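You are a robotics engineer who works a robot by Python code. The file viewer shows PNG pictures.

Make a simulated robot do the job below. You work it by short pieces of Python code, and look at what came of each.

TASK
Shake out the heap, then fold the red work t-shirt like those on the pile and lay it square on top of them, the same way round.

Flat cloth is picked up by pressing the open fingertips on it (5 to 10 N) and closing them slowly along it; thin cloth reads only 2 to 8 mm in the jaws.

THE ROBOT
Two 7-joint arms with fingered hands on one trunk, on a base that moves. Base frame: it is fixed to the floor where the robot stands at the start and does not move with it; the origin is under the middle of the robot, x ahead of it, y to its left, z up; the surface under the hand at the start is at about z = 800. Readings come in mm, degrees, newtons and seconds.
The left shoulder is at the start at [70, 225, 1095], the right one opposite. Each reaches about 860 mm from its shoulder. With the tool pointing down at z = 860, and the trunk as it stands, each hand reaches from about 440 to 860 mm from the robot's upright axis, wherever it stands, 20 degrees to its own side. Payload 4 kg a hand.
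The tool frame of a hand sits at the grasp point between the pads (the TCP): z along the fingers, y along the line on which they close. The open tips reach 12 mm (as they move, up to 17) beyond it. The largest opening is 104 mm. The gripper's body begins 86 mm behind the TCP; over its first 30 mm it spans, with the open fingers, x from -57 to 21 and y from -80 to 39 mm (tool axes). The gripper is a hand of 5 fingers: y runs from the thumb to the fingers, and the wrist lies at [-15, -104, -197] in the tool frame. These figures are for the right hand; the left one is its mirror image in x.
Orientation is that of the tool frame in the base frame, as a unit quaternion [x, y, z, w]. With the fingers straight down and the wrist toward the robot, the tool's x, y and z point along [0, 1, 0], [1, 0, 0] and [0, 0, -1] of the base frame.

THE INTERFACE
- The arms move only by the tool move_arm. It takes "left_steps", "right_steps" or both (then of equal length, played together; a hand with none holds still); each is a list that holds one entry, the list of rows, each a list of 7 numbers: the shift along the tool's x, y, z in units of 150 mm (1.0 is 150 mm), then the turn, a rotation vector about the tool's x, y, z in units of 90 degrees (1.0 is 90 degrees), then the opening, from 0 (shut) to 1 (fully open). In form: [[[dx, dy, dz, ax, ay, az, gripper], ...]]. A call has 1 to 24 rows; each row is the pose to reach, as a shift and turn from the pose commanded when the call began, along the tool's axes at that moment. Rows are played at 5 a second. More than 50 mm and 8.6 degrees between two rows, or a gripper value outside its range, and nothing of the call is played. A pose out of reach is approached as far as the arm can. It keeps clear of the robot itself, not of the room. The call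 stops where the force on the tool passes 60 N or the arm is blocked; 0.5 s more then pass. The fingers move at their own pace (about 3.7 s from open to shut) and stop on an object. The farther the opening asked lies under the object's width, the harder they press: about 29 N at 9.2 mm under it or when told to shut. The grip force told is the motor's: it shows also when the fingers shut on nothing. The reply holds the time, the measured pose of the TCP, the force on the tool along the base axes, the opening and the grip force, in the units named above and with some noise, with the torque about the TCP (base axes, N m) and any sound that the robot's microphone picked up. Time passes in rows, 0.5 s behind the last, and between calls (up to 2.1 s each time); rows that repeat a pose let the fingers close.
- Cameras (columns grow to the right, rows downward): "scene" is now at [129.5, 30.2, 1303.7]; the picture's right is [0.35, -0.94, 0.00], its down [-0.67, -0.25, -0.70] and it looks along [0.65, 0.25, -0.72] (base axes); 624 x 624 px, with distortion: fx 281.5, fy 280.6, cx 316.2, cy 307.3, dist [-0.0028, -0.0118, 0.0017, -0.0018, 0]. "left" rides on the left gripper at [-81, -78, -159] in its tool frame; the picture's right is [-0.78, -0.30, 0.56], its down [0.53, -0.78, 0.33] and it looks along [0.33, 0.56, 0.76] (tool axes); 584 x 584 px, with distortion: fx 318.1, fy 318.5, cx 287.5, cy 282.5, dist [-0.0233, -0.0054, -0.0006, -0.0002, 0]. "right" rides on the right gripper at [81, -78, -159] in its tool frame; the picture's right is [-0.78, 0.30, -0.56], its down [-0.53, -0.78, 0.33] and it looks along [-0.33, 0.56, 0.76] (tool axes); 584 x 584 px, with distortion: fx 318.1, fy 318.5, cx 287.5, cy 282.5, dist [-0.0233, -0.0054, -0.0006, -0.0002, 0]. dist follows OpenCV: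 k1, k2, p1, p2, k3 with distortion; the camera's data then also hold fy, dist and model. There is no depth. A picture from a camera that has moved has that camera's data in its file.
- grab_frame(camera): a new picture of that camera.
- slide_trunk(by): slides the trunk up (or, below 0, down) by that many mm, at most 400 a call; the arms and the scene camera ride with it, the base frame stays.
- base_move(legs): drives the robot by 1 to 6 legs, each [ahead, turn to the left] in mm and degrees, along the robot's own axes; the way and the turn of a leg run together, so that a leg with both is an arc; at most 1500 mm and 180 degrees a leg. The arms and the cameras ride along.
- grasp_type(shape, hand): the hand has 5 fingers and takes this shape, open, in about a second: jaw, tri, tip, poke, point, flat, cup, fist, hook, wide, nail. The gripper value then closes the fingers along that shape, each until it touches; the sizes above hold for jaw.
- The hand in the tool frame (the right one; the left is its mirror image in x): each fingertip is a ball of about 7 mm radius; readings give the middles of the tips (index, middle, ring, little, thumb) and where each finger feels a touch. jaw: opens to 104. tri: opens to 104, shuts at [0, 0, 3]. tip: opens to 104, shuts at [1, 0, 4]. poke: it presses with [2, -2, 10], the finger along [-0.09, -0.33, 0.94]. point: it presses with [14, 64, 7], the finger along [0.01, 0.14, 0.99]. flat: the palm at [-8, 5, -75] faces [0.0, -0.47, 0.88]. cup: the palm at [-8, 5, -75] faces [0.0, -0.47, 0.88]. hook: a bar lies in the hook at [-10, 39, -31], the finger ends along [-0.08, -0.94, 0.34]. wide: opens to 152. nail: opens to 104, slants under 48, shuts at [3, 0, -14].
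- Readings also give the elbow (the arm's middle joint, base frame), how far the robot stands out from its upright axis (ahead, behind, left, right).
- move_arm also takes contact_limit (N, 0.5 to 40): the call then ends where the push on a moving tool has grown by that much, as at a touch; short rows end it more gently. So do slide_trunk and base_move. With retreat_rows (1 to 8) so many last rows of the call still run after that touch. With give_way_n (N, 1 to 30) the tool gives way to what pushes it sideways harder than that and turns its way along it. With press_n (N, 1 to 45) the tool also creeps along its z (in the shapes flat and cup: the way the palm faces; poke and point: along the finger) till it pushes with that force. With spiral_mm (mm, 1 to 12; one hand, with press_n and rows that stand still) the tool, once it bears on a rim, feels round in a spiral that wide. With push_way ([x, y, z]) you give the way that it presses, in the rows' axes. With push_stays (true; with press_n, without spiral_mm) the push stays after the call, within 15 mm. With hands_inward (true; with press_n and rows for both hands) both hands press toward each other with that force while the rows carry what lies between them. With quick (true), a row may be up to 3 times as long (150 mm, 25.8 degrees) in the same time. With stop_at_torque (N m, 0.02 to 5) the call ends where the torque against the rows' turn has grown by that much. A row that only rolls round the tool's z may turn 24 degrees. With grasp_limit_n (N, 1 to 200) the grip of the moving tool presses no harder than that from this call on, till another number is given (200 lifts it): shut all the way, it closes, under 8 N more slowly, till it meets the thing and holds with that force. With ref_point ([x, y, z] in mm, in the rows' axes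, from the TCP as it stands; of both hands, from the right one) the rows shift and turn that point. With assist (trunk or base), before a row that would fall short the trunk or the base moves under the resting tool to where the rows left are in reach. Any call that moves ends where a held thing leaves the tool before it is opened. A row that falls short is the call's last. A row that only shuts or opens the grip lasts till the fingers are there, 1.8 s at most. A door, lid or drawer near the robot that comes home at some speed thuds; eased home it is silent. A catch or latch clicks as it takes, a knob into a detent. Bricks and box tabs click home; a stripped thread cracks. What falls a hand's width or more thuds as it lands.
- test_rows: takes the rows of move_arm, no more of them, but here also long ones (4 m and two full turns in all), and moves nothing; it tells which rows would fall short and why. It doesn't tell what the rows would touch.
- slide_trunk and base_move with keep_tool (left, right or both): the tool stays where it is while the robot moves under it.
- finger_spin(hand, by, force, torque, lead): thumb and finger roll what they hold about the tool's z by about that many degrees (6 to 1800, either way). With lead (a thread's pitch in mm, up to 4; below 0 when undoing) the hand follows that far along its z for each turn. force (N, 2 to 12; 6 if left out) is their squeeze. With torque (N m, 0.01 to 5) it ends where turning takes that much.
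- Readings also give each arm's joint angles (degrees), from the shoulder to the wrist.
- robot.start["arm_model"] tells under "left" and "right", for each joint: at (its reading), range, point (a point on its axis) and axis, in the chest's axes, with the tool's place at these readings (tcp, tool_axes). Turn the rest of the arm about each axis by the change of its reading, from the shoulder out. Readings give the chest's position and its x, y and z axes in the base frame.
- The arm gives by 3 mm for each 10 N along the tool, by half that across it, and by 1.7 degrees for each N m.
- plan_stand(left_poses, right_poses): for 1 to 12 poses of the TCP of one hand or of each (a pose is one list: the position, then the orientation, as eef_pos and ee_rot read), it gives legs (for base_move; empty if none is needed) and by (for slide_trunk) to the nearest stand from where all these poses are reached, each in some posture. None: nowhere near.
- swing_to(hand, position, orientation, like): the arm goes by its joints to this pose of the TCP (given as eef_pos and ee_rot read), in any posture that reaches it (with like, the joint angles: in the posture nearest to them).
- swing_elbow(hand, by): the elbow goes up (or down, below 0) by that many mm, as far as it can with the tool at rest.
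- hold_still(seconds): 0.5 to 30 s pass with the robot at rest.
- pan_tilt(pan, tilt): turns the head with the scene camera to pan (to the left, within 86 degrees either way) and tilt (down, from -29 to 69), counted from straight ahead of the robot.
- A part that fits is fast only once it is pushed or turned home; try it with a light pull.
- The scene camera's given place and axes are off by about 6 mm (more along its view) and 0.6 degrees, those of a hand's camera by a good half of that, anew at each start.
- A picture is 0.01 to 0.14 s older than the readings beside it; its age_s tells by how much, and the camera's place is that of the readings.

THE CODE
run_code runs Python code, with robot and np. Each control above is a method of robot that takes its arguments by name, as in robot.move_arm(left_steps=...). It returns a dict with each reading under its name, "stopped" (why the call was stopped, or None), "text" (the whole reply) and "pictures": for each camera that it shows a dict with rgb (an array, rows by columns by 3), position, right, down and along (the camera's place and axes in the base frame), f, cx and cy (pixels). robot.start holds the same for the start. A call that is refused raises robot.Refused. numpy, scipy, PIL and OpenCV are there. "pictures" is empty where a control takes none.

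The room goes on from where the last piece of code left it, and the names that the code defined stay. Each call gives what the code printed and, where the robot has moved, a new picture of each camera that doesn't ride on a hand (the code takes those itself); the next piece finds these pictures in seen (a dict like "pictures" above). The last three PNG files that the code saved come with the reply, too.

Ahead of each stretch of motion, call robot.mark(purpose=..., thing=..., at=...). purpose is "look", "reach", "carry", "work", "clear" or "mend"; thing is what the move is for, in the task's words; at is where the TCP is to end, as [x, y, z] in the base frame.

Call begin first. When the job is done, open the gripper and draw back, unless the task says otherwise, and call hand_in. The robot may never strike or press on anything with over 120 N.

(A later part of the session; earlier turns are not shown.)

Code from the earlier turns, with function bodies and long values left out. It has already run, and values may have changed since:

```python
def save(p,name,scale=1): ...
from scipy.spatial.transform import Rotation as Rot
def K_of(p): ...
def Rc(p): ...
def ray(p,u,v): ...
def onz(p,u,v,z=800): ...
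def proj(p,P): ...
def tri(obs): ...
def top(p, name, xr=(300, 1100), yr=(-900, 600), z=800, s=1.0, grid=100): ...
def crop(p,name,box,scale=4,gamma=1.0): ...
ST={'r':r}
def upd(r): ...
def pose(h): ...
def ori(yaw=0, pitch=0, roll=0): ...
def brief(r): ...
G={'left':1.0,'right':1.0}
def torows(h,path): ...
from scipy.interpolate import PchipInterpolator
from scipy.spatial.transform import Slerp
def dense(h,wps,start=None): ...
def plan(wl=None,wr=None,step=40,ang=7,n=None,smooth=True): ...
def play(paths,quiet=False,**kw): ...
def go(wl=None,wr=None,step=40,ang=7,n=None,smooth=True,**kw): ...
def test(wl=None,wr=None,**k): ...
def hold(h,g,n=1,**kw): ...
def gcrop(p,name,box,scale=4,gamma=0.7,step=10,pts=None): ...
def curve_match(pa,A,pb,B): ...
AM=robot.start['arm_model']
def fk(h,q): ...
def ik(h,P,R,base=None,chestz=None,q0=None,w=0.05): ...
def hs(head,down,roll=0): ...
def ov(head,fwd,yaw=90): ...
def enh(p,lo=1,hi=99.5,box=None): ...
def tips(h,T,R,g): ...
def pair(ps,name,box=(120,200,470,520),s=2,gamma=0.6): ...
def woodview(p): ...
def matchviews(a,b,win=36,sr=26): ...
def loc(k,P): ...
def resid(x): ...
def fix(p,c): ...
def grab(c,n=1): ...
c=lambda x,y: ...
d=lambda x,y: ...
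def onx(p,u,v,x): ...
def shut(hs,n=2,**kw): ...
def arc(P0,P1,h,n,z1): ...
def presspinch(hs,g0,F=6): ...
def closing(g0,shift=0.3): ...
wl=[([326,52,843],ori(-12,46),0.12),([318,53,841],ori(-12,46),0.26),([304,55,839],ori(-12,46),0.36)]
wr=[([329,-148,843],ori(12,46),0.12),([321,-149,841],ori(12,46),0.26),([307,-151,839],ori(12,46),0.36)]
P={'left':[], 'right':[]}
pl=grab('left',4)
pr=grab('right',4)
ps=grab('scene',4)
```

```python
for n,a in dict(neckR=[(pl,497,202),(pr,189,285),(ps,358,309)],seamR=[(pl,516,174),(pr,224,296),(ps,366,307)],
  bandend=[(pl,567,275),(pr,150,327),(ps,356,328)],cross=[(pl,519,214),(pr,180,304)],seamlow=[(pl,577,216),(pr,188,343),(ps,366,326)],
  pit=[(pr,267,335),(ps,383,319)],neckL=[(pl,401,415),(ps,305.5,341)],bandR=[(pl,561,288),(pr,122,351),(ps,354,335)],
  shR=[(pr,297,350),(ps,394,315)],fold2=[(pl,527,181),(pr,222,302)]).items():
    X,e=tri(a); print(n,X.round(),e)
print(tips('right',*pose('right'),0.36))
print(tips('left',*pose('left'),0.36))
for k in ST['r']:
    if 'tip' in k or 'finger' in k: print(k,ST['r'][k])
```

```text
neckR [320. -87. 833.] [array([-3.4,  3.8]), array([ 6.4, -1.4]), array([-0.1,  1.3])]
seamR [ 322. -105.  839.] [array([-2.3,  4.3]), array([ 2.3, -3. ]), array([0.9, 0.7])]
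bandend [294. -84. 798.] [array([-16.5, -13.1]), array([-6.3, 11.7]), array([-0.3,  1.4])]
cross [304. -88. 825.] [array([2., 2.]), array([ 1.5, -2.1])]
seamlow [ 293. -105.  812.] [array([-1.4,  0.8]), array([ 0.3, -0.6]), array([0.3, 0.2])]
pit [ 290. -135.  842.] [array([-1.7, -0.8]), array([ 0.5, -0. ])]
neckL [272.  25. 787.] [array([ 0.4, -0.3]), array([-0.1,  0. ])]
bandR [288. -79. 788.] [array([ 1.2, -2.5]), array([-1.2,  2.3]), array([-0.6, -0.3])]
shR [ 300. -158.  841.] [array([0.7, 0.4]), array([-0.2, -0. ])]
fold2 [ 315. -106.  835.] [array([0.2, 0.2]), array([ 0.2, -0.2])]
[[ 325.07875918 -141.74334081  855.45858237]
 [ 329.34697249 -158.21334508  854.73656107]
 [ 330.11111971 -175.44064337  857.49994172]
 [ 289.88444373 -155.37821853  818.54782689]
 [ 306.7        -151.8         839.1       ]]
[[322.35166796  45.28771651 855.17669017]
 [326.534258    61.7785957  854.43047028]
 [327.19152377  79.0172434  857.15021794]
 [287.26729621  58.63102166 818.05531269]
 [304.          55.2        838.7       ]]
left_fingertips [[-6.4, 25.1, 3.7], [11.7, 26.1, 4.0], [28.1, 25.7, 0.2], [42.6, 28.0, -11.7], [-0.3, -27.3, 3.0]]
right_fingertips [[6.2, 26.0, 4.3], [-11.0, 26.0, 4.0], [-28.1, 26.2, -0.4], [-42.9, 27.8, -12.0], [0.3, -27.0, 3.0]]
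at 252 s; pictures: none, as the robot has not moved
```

```python
gcrop(pl,'a.png',(40,400,340,584),3.2,step=20,gamma=0.8,pts=[[317-0.03*y,y,z] for y in (90,130,170,220) for z in (801,776)])
gcrop(pr,'b.png',(240,400,540,584),3.2,step=20,gamma=0.8,pts=[[317-0.03*y,y,z] for y in (-190,-230,-270,-320) for z in (801,776)])
print(AM['left']['range'])
for h,y,yw in (('left',50,-10),('right',-143,10)):
    for pit in (60,70,80):
        for P in ([315,y,820],[265,y,800]):
            print(h,pit,P,ik(h,P,ori(yw,pit)))
```

```text
[[-66.0, 170.0], [-23.0, 147.0], [-147.0, 147.0], [2.0, 144.0], [-164.0, 164.0], [-115.0, 115.0], [-172.0, 172.0]]
left 60 [315, 50, 820] {'q': array([ 43.,  37., -94., 118., -58., -78., 100.]), 'ep': np.float64(0.0), 'er': np.float64(0.0), 'elbow': array([ 65., 406., 889.]), 'wrist': array([ 98., 104., 828.])}
left 60 [265, 50, 800] {'q': array([ 38.,  37., -98., 121., -65., -83., 100.]), 'ep': np.float64(0.0), 'er': np.float64(0.0), 'elbow': array([ 46., 407., 873.]), 'wrist': array([ 48., 104., 808.])}
left 70 [315, 50, 820] {'q': array([ 43.,  35., -98., 112., -71., -82., 108.]), 'ep': np.float64(0.0), 'er': np.float64(0.0), 'elbow': array([ 68., 398., 883.]), 'wrist': array([100., 103., 789.])}
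left 70 [265, 50, 800] {'q': array([  38.,   35., -102.,  114.,  -77.,  -87.,  107.]), 'ep': np.float64(0.0), 'er': np.float64(0.0), 'elbow': array([ 50., 398., 868.]), 'wrist': array([ 50., 103., 769.])}
left 80 [315, 50, 820] {'q': array([  44.,   32., -102.,  104.,  -81.,  -88.,  115.]), 'ep': np.float64(0.0), 'er': np.float64(0.0), 'elbow': array([ 76., 383., 879.]), 'wrist': array([109., 102., 751.])}
left 80 [265, 50, 800] {'q': array([  39.,   32., -106.,  105.,  -86.,  -93.,  113.]), 'ep': np.float64(0.0), 'er': np.float64(0.0), 'elbow': array([ 58., 383., 864.]), 'wrist': array([ 59., 102., 731.])}
right 60 [315, -143, 820] {'q': array([  66.,   48., -122.,  123.,  -56.,  -86.,  120.]), 'ep': np.float64(0.0), 'er': np.float64(0.0), 'elbow': array([  92., -462.,  990.]), 'wrist': array([  98., -196.,  828.])}
right 60 [265, -143, 800] {'q': array([  61.,   48., -126.,  125.,  -63.,  -93.,  118.]), 'ep': np.float64(0.0), 'er': np.float64(0.0), 'elbow': array([  81., -461.,  968.]), 'wrist': array([  48., -196.,  808.])}
right 70 [315, -143, 820] {'q': array([  63.,   45., -124.,  116.,  -66.,  -93.,  124.]), 'ep': np.float64(0.0), 'er': np.float64(0.0), 'elbow': array([  97., -448.,  971.]), 'wrist': array([ 100., -196.,  790.])}
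right 70 [265, -143, 800] {'q': array([  57.,   45., -127.,  118.,  -72.,  -99.,  121.]), 'ep': np.float64(0.0), 'er': np.float64(0.0), 'elbow': array([  85., -447.,  950.]), 'wrist': array([  50., -196.,  770.])}
right 80 [315, -143, 820] {'q': array([  60.,   41., -125.,  108.,  -74., -101.,  127.]), 'ep': np.float64(0.0), 'er': np.float64(0.0), 'elbow': array([ 104., -430.,  954.]), 'wrist': array([ 108., -195.,  752.])}
right 80 [265, -143, 800] {'q': array([  55.,   41., -127.,  109.,  -80., -106.,  124.]), 'ep': np.float64(0.0), 'er': np.float64(0.0), 'elbow': array([  90., -429.,  933.]), 'wrist': array([  58., -195.,  732.])}
at 252 s; pictures: a.png, b.png
```

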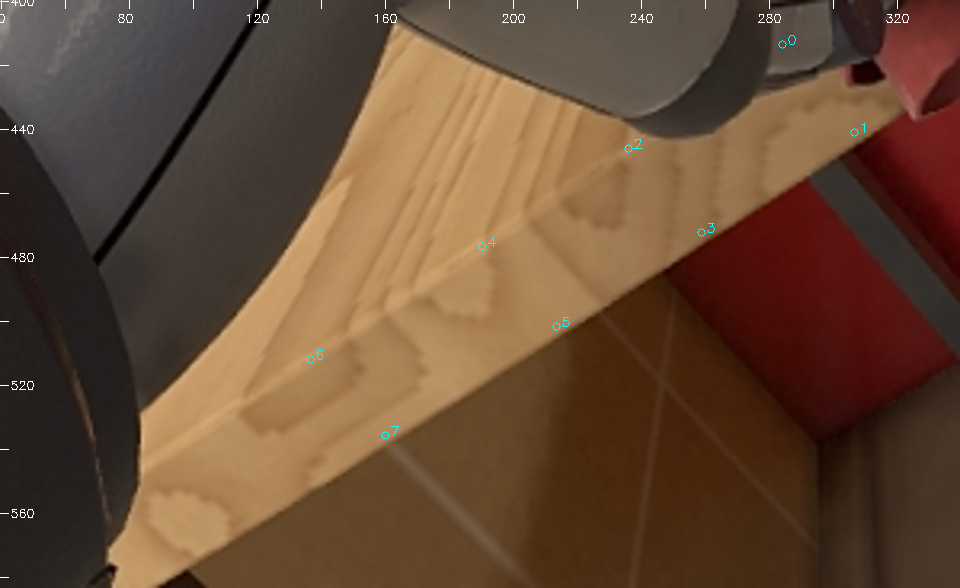

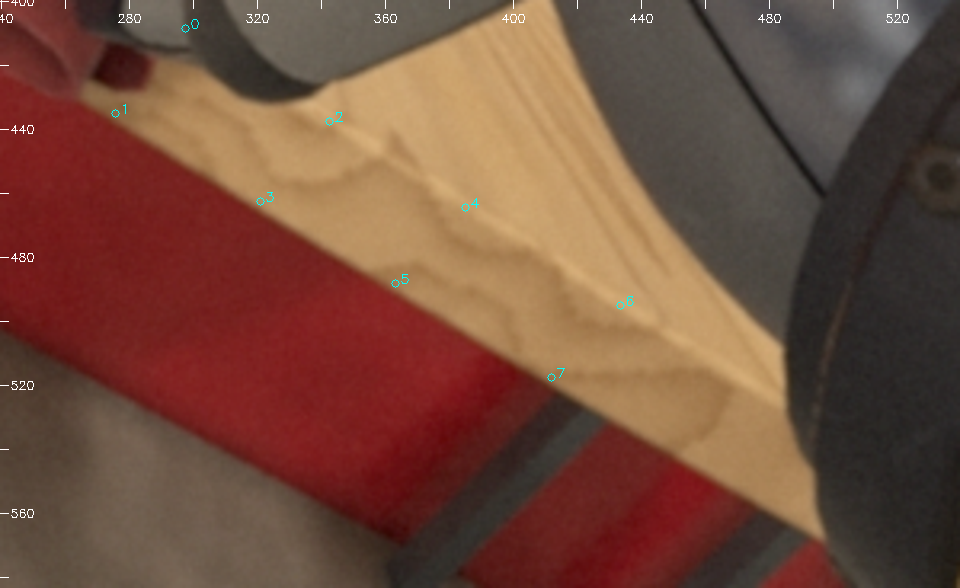

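```python
def byth(h,Pt,R,g):
    return (np.array(Pt,float)-R.apply([0,-8-52*g,3]),R,g)
def byix(h,Pi,R,g):
    s=-1 if h=='left' else 1
    return (np.array(Pi,float)-R.apply([6*s,7+52*g,4]),R,g)
def lin(h,W,ns):
    # W: list of (pos,R,g); ns rows for each leg
    p0,R0=pose(h); K=[(p0,R0,G[h])]+W; T=np.r_[0,np.cumsum(ns)]; ts=np.arange(1,T[-1]+1)
    pp=PchipInterpolator(T,np.array([k[0] for k in K],float))(ts); rr=Slerp(T,Rot.concatenate([k[1] for k in K]))(ts); gg=np.interp(ts,T,[k[2] for k in K])
    return [(pp[i],rr[i],gg[i]) for i in range(len(ts))]
def tp(paths):
    N=len(next(iter(paths.values())))
    idx=np.unique(np.linspace(0,N-1,min(N,24)).round().astype(int))
    t=robot.test_rows(**{h+'_steps':[torows(h,[p[i] for i in idx])] for h,p in paths.items()}); print(N,'rows;',t['text'][:600]); return t['text'].startswith('every')
WR=[byth('right',[262,-158,803],ori(14,53),0.58),byth('right',[260,-128,765],ori(18,60),0.80),byix('right',[343,-89,848],ori(20,60),0.9),
    byix('right',[338,-90,836],ori(20,60),0.9),byix('right',[319,-97,832],ori(19,60),0.9),byix('right',[300,-106,821],ori(18,60),0.9),byix('right',[283,-114,804],ori(17,60),0.9),byix('right',[268,-121,797],ori(16,60),0.9)]
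nsR=[4,4,3,2,2,2,2,2]
WL=[byth('left',[262,62,806],ori(-12,55),0.58),byth('left',[260,60,768],ori(-11,66),0.8),byth('left',[296,53,766],ori(-10,72),0.8)]
PL=lin('left',WL,[5,6,6]); PR=lin('right',WR,nsR); PL+= [PL[-1]]*(len(PR)-len(PL))
P={'left':PL,'right':PR}
robot.mark(purpose='work',thing='red work t-shirt (smooth the right shoulder)',at=[float(v) for v in PR[-1][0].round()])
if tp(P): play(P)
pl=grab('left',3); pr=grab('right',3); ps=grab('scene',3)
pair([pl,pr],'h.png',(0,0,584,584),1)
gcrop(ps,'s.png',(240,210,440,380),4.5,step=10)
```

```text
21 rows; every row is in reach
left fingertips at the last pose, as now bent (base frame): [[319.0, 43.0, 837.0], [322.0, 59.0, 837.0], [321.0, 77.0, 838.0], [313.0, 93.0, 844.0], [303.0, 52.0, 787.0]]
right fingertips at the last pose, as now bent (base frame): [[254.0, -124.0, 773.0], [259.0, -141.0, 773.0], [260.0, -158.0, 775.0], [256.0, -175.0, 783.0], [230.0, -138.0, 728.0]]
t 256.2 stopped: None
left [308.3, 51.0, 813.8] z [ 0.94 -0.16 -0.31] y [ 0.31 -0.05  0.95] F [2.7, 1.5, -1.1] open 83.8 gf 0.0 elbow [55.0, 396.0, 870.0] q [38.7, 34.5, -95.6, 109.8, -75.5, -81.1, 109.1]
right [240.1, -135.2, 752.1] z [ 0.83  0.24 -0.5 ] y [0.48 0.14 0.87] F [3.0, 1.1, 3.9] open 93.7 gf 0.1 elbow [55.0, -462.0, 940.0] q [51.3, 48.9, -123.5, 118.0, -72.8, -87.1, 123.1]
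base [-188.0, -2.2, 0.3] chest [-189.0, -0.4, 1092.6] out [530.0, 270.0, 460.0, 540.0]
  > left joints allow a turn about the tool's z of: [220.0, -140.0]
  > right joints allow a turn about the tool's z of: [180.0, -100.0]
at 256 s; pictures: scene, h.png, s.png
```

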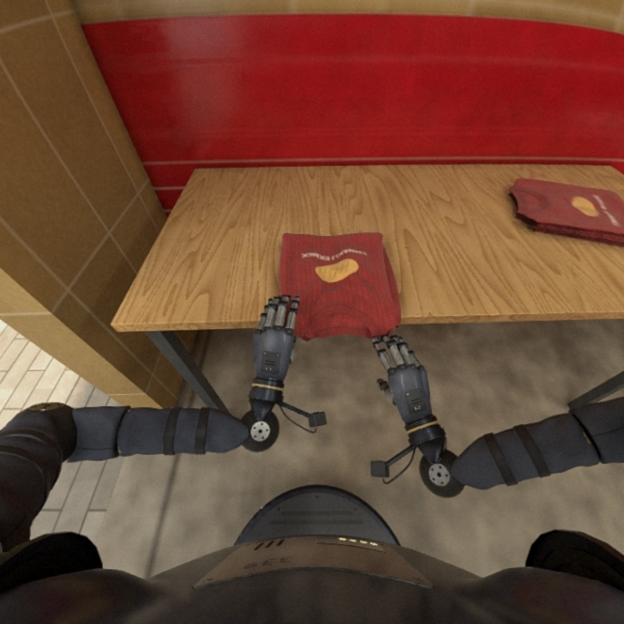

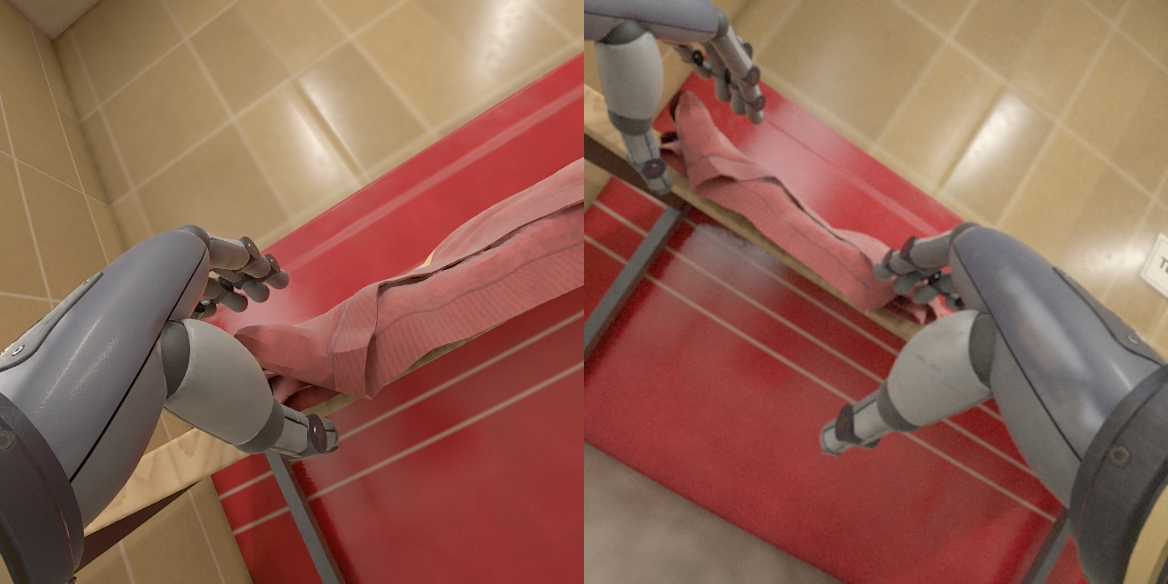

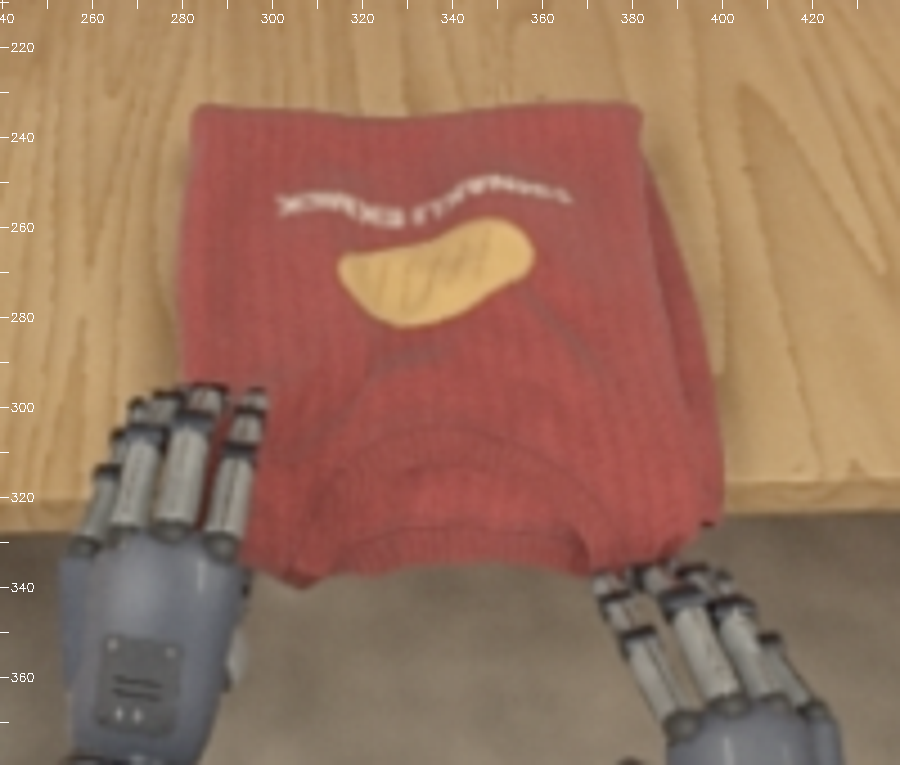

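```python
gcrop(pl,'a.png',(200,240,440,480),4,step=20,gamma=0.8)
gcrop(pr,'b.png',(40,60,400,360),2.8,step=20,gamma=0.8)
top(ps,'t.png',(230,680),(-280,170),z=815,s=2,grid=50)
```

```text
at 256 s; pictures: a.png, b.png, t.png
```

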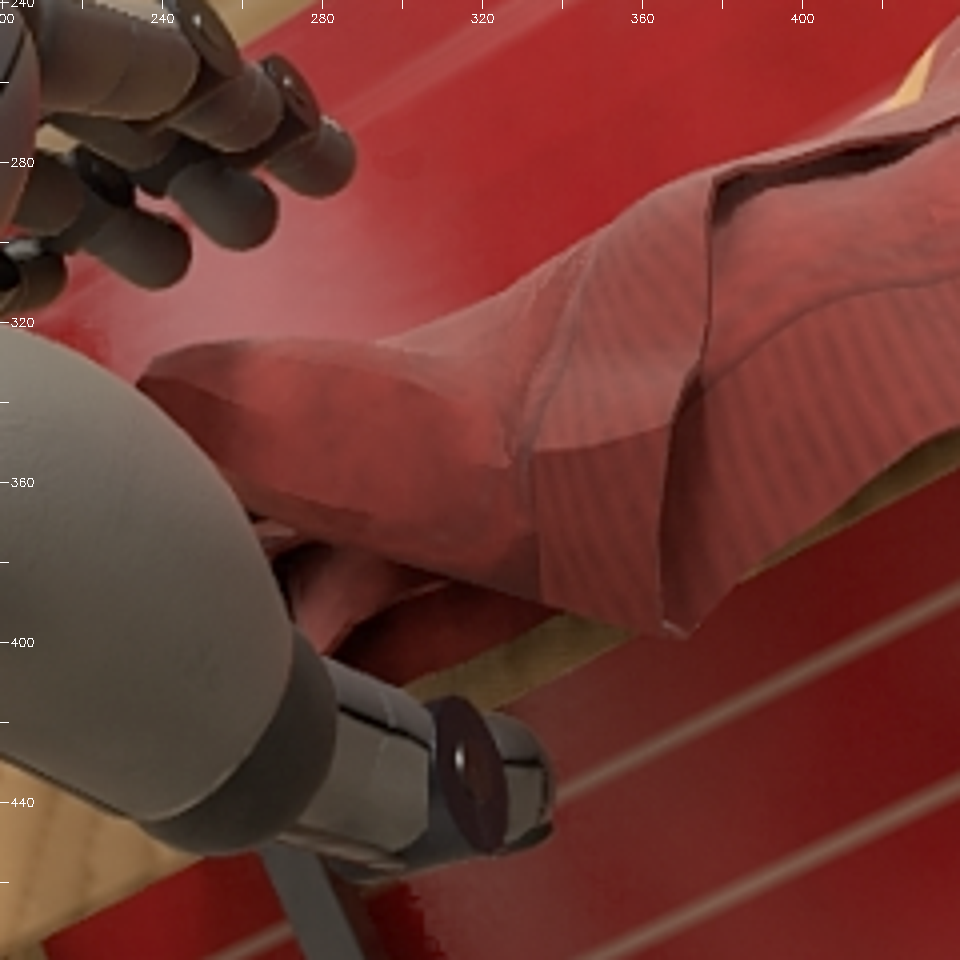

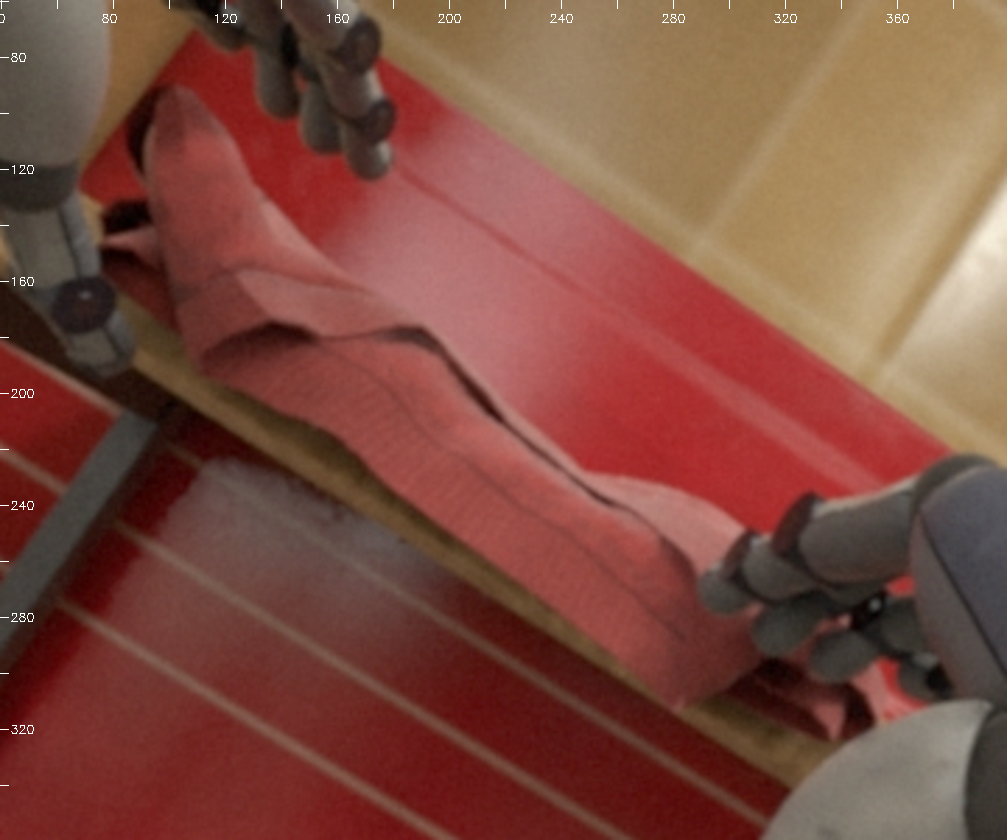

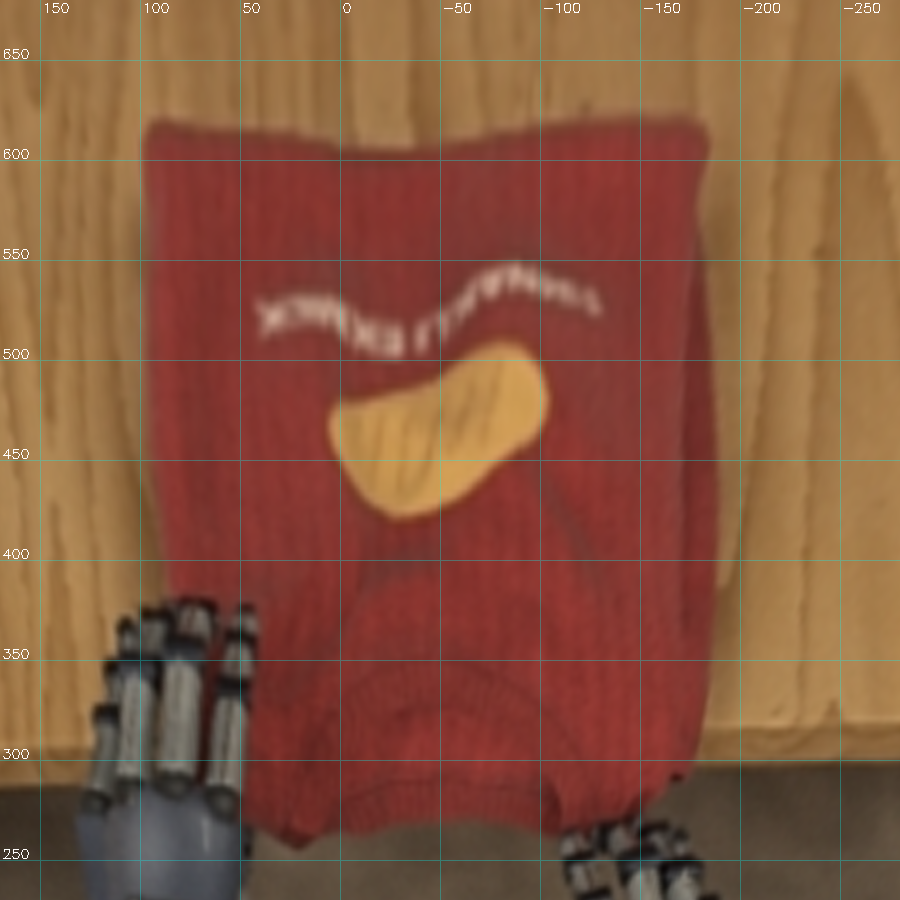

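```python
print(ST['r']['left_fingertips'],ST['r']['right_fingertips'])
WR=[byix('right',[262,-127,842],ori(14,65),0.86),byth('right',[255,-143,763],ori(12,70),0.82),byth('right',[301,-143,765],ori(10,72),0.8)]
P={'right':lin('right',WR,[3,2,4])}
robot.mark(purpose='reach',thing='folded red work t-shirt (open end)',at=[float(v) for v in P['right'][-1][0].round()])
if tp(P): play(P)
pl=grab('left',3); pr=grab('right',3); ps=grab('scene',2)
gcrop(pr,'b.png',(100,220,400,500),3.2,step=20,gamma=0.8,pts=[[321.3,-143,801],[321.3,-143,773],[311,-143,790]])
gcrop(ps,'s.png',(240,210,440,380),4.5,step=10)
```

```text
[[-6.6, 49.5, 4.7], [12.0, 49.5, 4.0], [28.3, 48.6, 0.1], [42.1, 49.1, -15.2], [-0.1, -50.2, 3.7]] [[7.8, 53.9, 3.6], [-11.0, 53.1, 4.3], [-27.4, 53.8, 1.5], [-42.5, 50.8, -16.2], [-0.2, -54.0, 2.7]]
9 rows; every row is in reach
right fingertips at the last pose, as now bent (base frame): [[332.0, -129.0, 863.0], [335.0, -147.0, 863.0], [336.0, -164.0, 864.0], [321.0, -181.0, 867.0], [300.0, -142.0, 761.0]]
t 258.4 stopped: None
left [308.4, 51.1, 813.7] z [ 0.94 -0.16 -0.31] y [ 0.31 -0.05  0.95] F [2.8, 1.7, -1.1] open 83.8 gf 0.0 elbow [55.0, 396.0, 870.0] q [38.7, 34.5, -95.6, 109.8, -75.5, -81.1, 109.0]
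right [313.6, -140.1, 813.1] z [ 0.93  0.17 -0.31] y [0.31 0.06 0.95] F [-0.3, -1.1, 3.5] open 85.0 gf 0.1 elbow [78.0, -450.0, 951.0] q [56.2, 46.2, -117.0, 113.3, -71.5, -89.8, 123.4]
base [-188.0, -2.2, 0.3] chest [-188.9, -0.3, 1092.4] out [530.0, 270.0, 460.0, 530.0]
  > right joints allow a turn about the tool's z of: [170.0, -270.0]
at 258 s; pictures: scene, b.png, s.png
```

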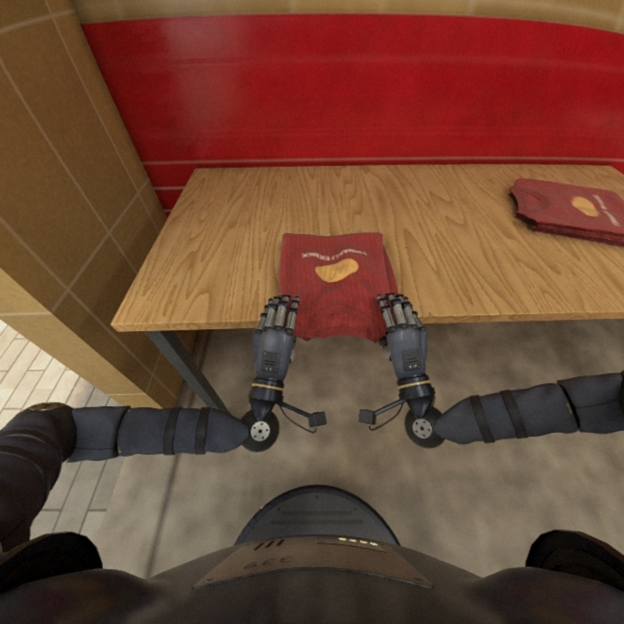

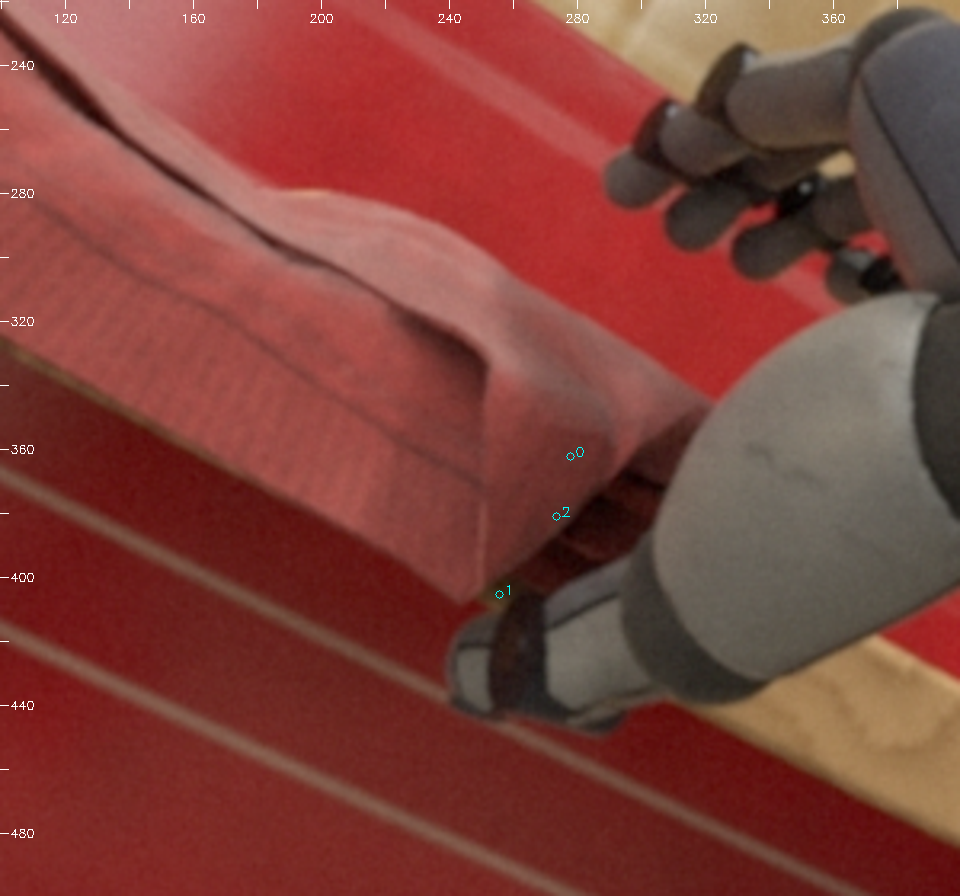

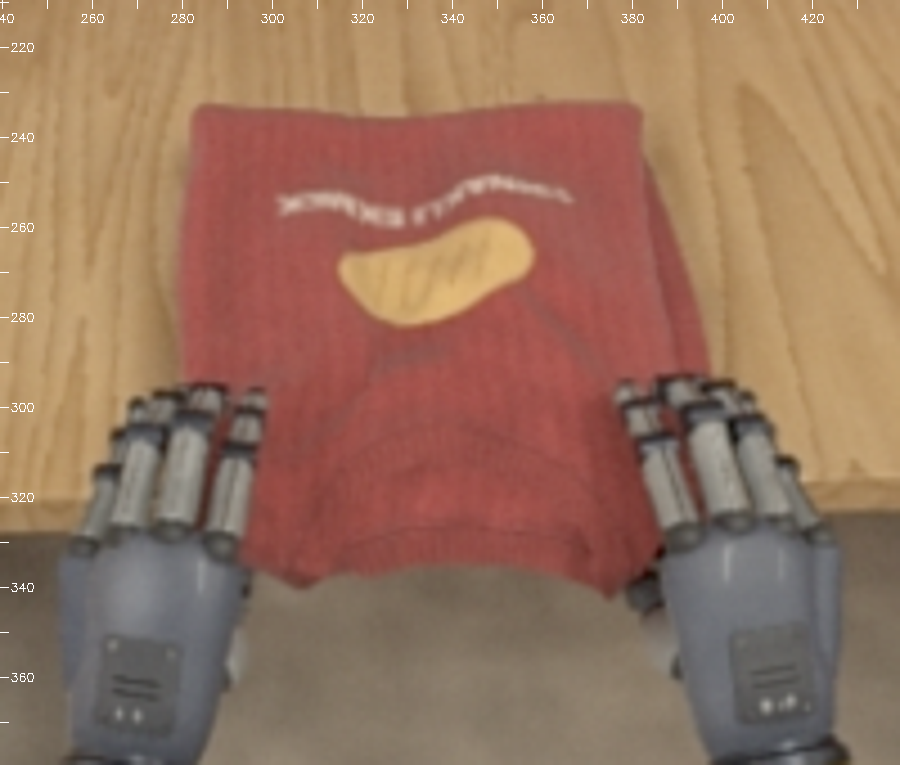

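```python
P={}
for h,y,yw in (('left',52,-10),('right',-143,10)):
    xe=317-0.03*y; R=ori(yw,72)
    W=[byth(h,[xe-11,y,778],R,0.67),byth(h,[xe-10,y,798],R,0.50),byth(h,[xe-7,y,813],R,0.36),byth(h,[xe+6,y,816],R,0.22),byth(h,[xe+10,y,816],R,0.08)]
    W.append((W[-1][0],R,0.0))
    P[h]=lin(h,W,[3,4,3,3,3,2]); P[h]+=[P[h][-1]]*3
robot.mark(purpose='reach',thing='folded red work t-shirt (open end)',at=[float(v) for v in P['right'][-1][0].round()])
if tp(P): play(P)
pl=grab('left',3); pr=grab('right',3); ps=grab('scene',2)
gcrop(pl,'a.png',(180,220,480,500),3.2,step=20,gamma=0.8)
gcrop(pr,'b.png',(100,220,400,500),3.2,step=20,gamma=0.8)
gcrop(ps,'s.png',(240,210,440,380),4.5,step=10)
```

```text
21 rows; every row is in reach
left fingertips at the last pose, as now bent (base frame): [[344.0, 42.0, 874.0], [347.0, 59.0, 874.0], [346.0, 76.0, 875.0], [335.0, 93.0, 880.0], [314.0, 54.0, 780.0]]
right fingertips at the last pose, as now bent (base frame): [[350.0, -134.0, 874.0], [352.0, -150.0, 874.0], [352.0, -168.0, 876.0], [340.0, -184.0, 878.0], [320.0, -145.0, 780.0]]
t 263.4 stopped: None
left [326.5, 51.0, 828.4] z [ 0.94 -0.17 -0.3 ] y [ 0.3  -0.06  0.95] F [2.7, 0.1, -0.7] open 6.1 gf 28.9 elbow [64.0, 398.0, 879.0] q [41.4, 34.8, -94.7, 109.8, -73.3, -79.1, 109.3]
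right [332.3, -143.1, 828.3] z [ 0.94  0.16 -0.3 ] y [0.3  0.05 0.95] F [0.3, 0.2, 5.5] open 4.1 gf 29.3 elbow [83.0, -452.0, 960.0] q [58.6, 46.7, -115.7, 113.2, -69.3, -88.0, 123.9]
base [-188.0, -2.2, 0.3] chest [-189.0, -0.3, 1092.2] out [540.0, 270.0, 460.0, 530.0]
  > left_mean force: [2.76, -0.06, -0.76]
  > right_mean force: [0.31, 0.17, 5.5]
  > left joints allow a turn about the tool's z of: [220.0, -140.0]
  > right joints allow a turn about the tool's z of: [170.0, -120.0]
at 264 s; pictures: scene, a.png, b.png, s.png
```

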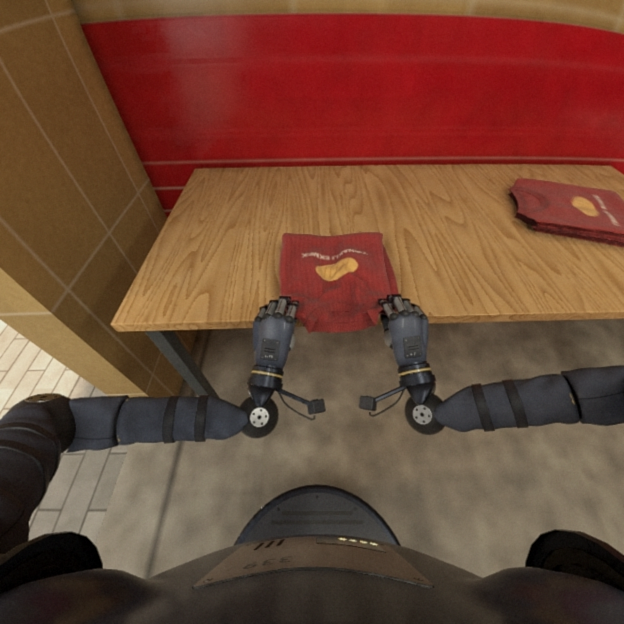

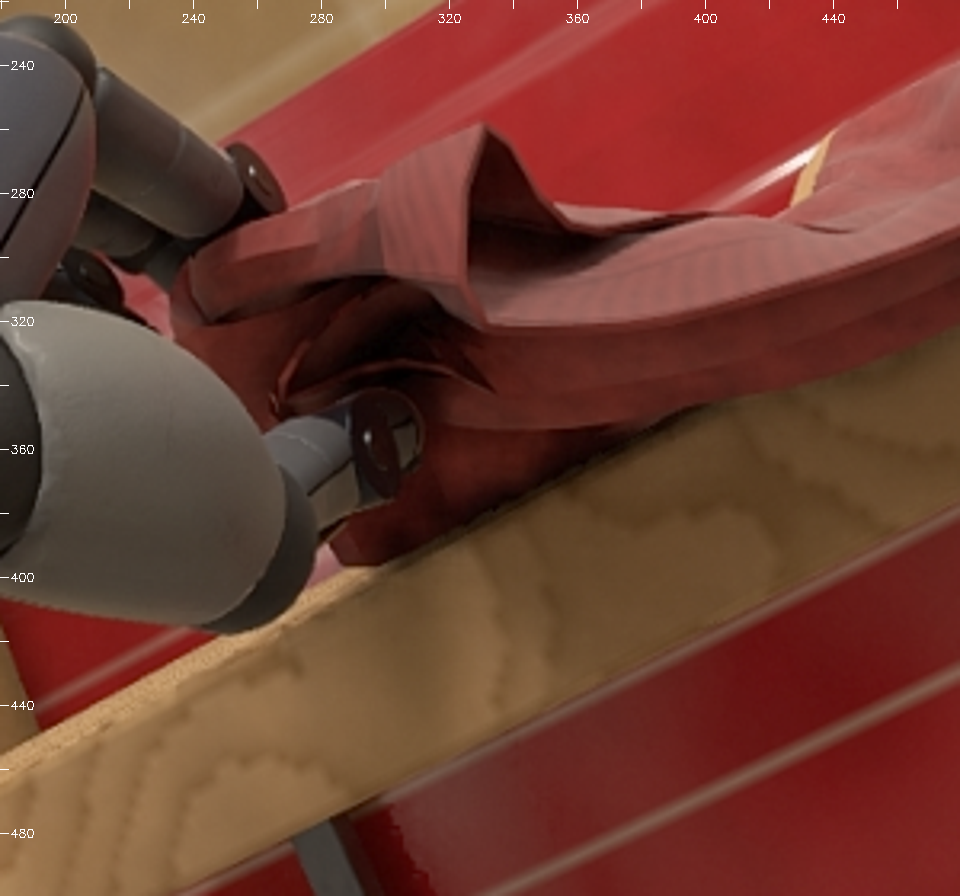

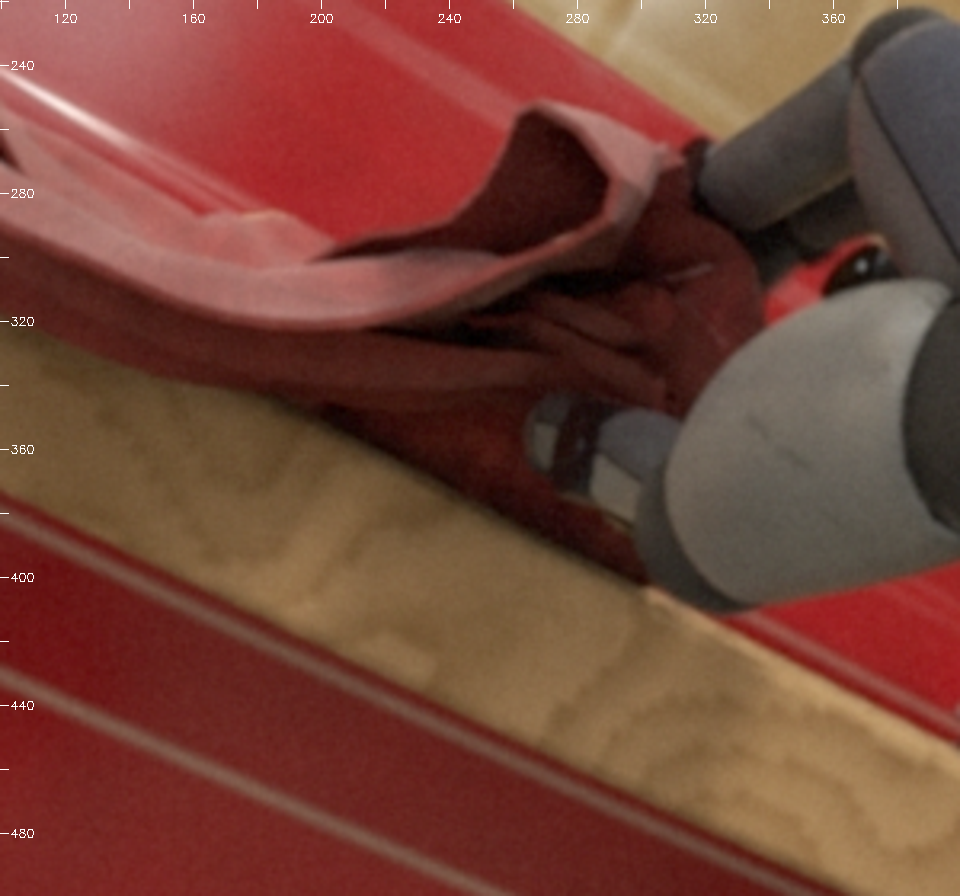

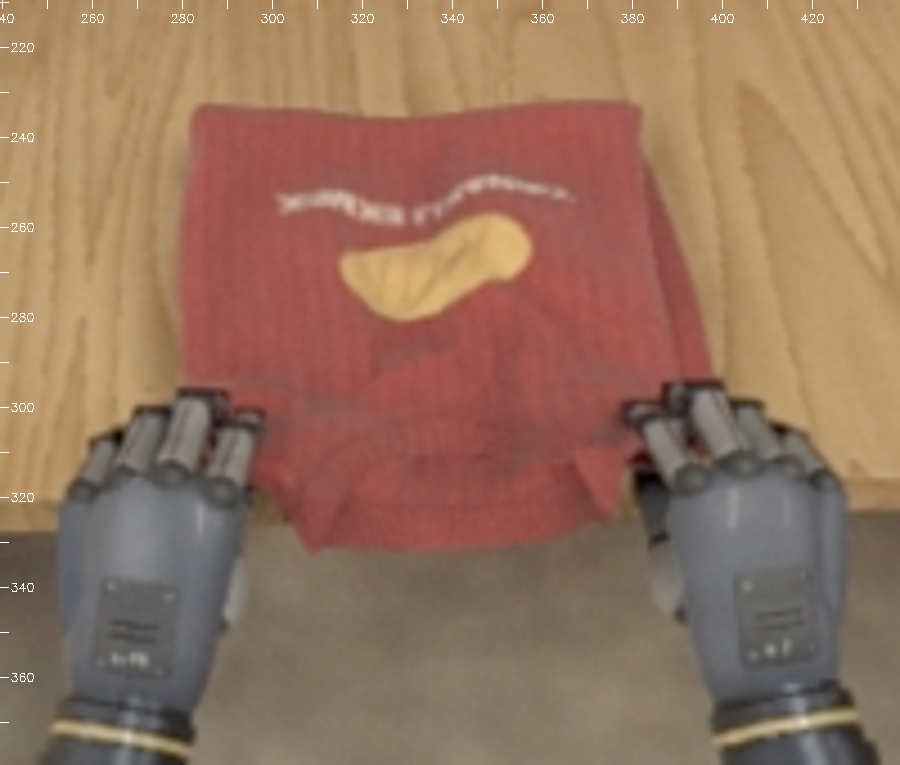

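```python
ps=grab('scene',5); psA=ps
top(ps,'t.png',(500,1000),(-1080,-550),z=830,s=1.8,grid=50)
gcrop(pl,'a.png',(240,290,400,410),6,step=20,gamma=0.45)
gcrop(pr,'b.png',(200,290,360,410),6,step=20,gamma=0.45)
print('leg foot',onz(ps,571,408,0),onz(ps,226,420,0))
print({k:(v if k not in('pictures','text') else '') for k,v in ST['r'].items()})
```

```text
leg foot [  404.03814619 -1181.02031622     0.        ] [355.68068358 411.41347211   0.        ]
{'stopped': None, 'text': '', 't': 263.4, 'left_eef_pos': [326.5, 51.0, 828.4], 'left_ee_rot': [0.62, 0.518, 0.379, 0.452], 'left_force': [2.7, 0.1, -0.7], 'left_mean force': [2.76, -0.06, -0.76], 'left_ft_torque': [-0.11, -0.19, 0.11], 'left_opening': 6.1, 'left_grasp_force': 28.9, 'left_shape': 'jaw', 'left_fingertips': [[-3.5, 11.7, 4.1], [10.7, 9.6, 3.5], [27.9, 5.0, -0.3], [43.4, 7.6, -11.7], [-1.1, -5.8, 1.4]], 'left_joint angles': [41.4, 34.8, -94.7, 109.8, -73.3, -79.1, 109.3], 'left_elbow': [64.0, 398.0, 879.0], 'right_eef_pos': [332.3, -143.1, 828.3], 'right_ee_rot': [0.52, 0.617, 0.452, 0.38], 'right_force': [0.3, 0.2, 5.5], 'right_mean force': [0.31, 0.17, 5.5], 'right_ft_torque': [-0.24, 0.61, 0.1], 'right_opening': 4.1, 'right_grasp_force': 29.3, 'right_shape': 'jaw', 'right_fingertips': [[5.1, 11.0, 4.1], [-9.5, 8.4, 4.4], [-28.1, 3.3, 0.3], [-42.2, 3.7, -12.0], [1.9, -8.6, 2.2]], 'right_joint angles': [58.6, 46.7, -115.7, 113.2, -69.3, -88.0, 123.9], 'right_elbow': [83.0, -452.0, 960.0], "left joints allow a turn about the tool's z of": [220.0, -140.0], "right joints allow a turn about the tool's z of": [170.0, -120.0], 'trunk travel left (down, up)': [-588.0, 352.0], 'robot x, y, heading': [-188.0, -2.2, 0.3], 'stands out': [540.0, 270.0, 460.0, 530.0], 'chest position': [-189.0, -0.3, 1092.2], 'chest axes':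 [[1.0, 0.0045, -0.0001], [-0.0045, 1.0, 0.0], [0.0001, 0.0, 1.0]], 'head pan, tilt': [0.1, 50.1], 'pictures': ''}
at 264 s; pictures: t.png, a.png, b.png
```

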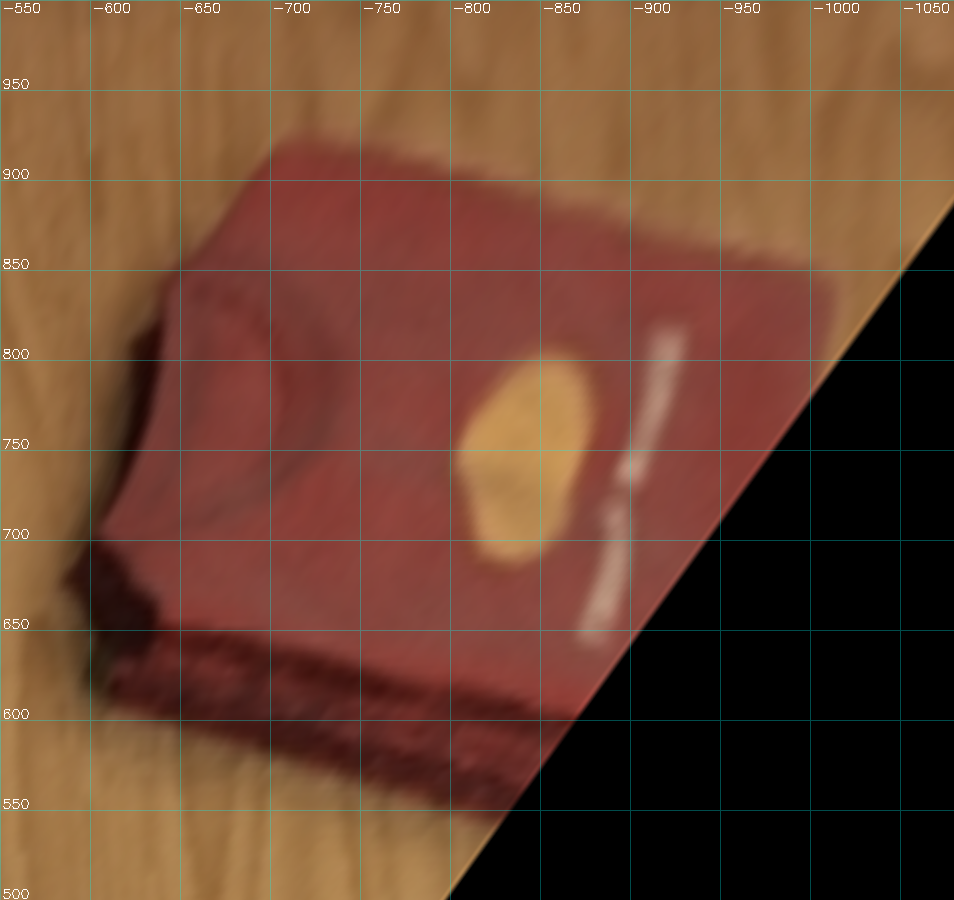

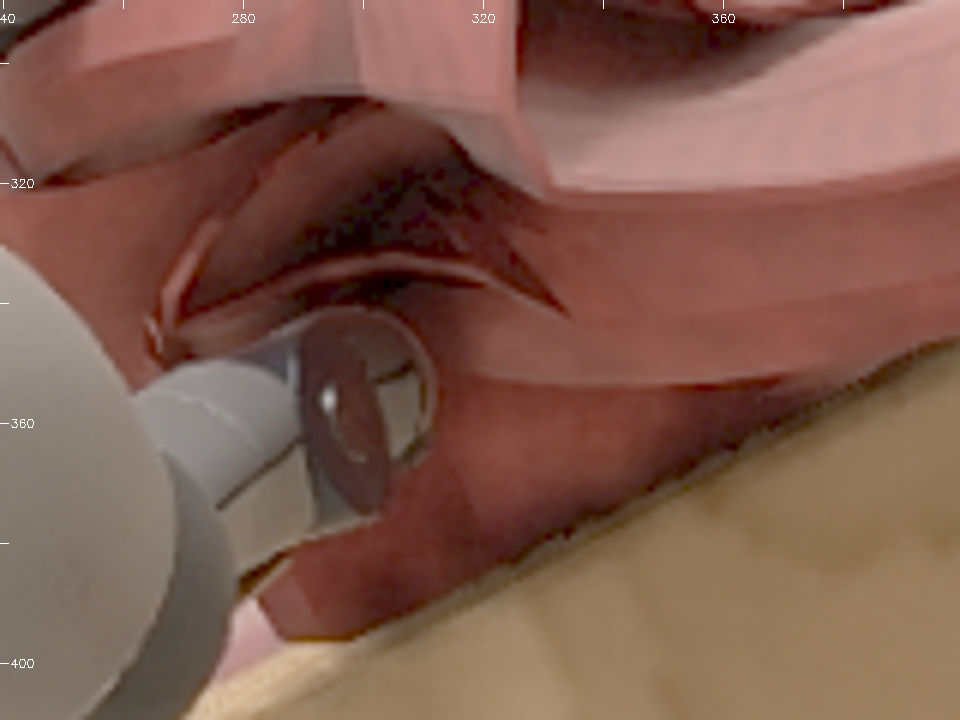

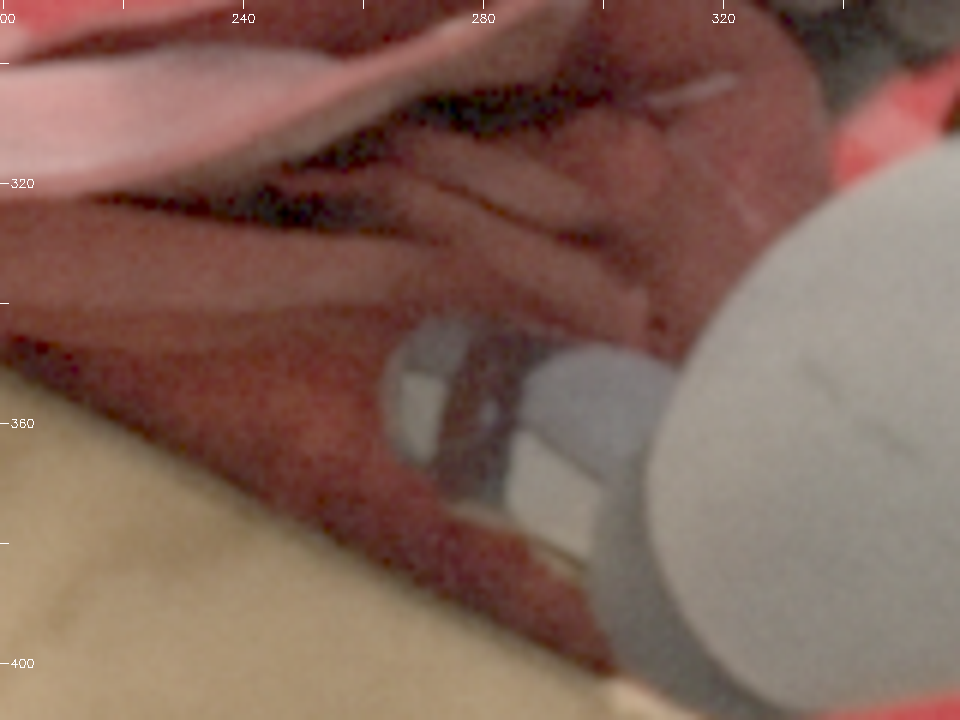

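```python
import itertools,time
hd=77.0; u=np.array([np.cos(np.radians(hd)),np.sin(np.radians(hd)),0]); v=np.array([u[1],-u[0],0])
Fc=np.array([713,-966,0.])
def handposes(s,z,pit,dy=0,yw=10):
    C=Fc+s*u+[0,0,z]
    return {'left':(C+97*v,ori(hd-180-yw+dy,pit)),'right':(C-97*v,ori(hd-180+yw+dy,pit))}
for pit in (20,35,50):
    K=[handposes(283,858,pit),handposes(60,1125,pit-20),handposes(330,875,pit)]
    Ls=[list(map(float,np.r_[k['left'][0],k['left'][1].as_quat()])) for k in K]; Rs=[list(map(float,np.r_[k['right'][0],k['right'][1].as_quat()])) for k in K]
    r=robot.plan_stand(left_poses=Ls,right_poses=Rs); print(pit,r['text'] if isinstance(r,dict) else r)
qLn=np.array(ST['r']['left_joint angles']); qRn=np.array(ST['r']['right_joint angles'])
t0=time.time(); print(ik('left',*handposes(283,858,35)['left'],base=[180,-500,-30],chestz=1092,q0=qLn),time.time()-t0)
print(ik('right',*handposes(283,858,35)['right'],base=[180,-500,-30],chestz=1092,q0=qRn))
```

```text
20 legs: None
by: None
35 legs: None
by: None
50 legs: None
by: None
{'q': array([ 76.,  16., -66.,   8., -40.,  87.,  80.]), 'ep': np.float64(8.0), 'er': np.float64(1.2), 'elbow': array([ 662., -436., 1024.]), 'wrist': array([ 951., -531.,  962.])} 0.15481305122375488
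{'q': array([  32.,  -21.,  -55.,   76.,  -64., -113.,   81.]), 'ep': np.float64(75.7), 'er': np.float64(15.5), 'elbow': array([ 340., -698.,  841.]), 'wrist': array([ 595., -544.,  928.])}
at 264 s; pictures: scene
```

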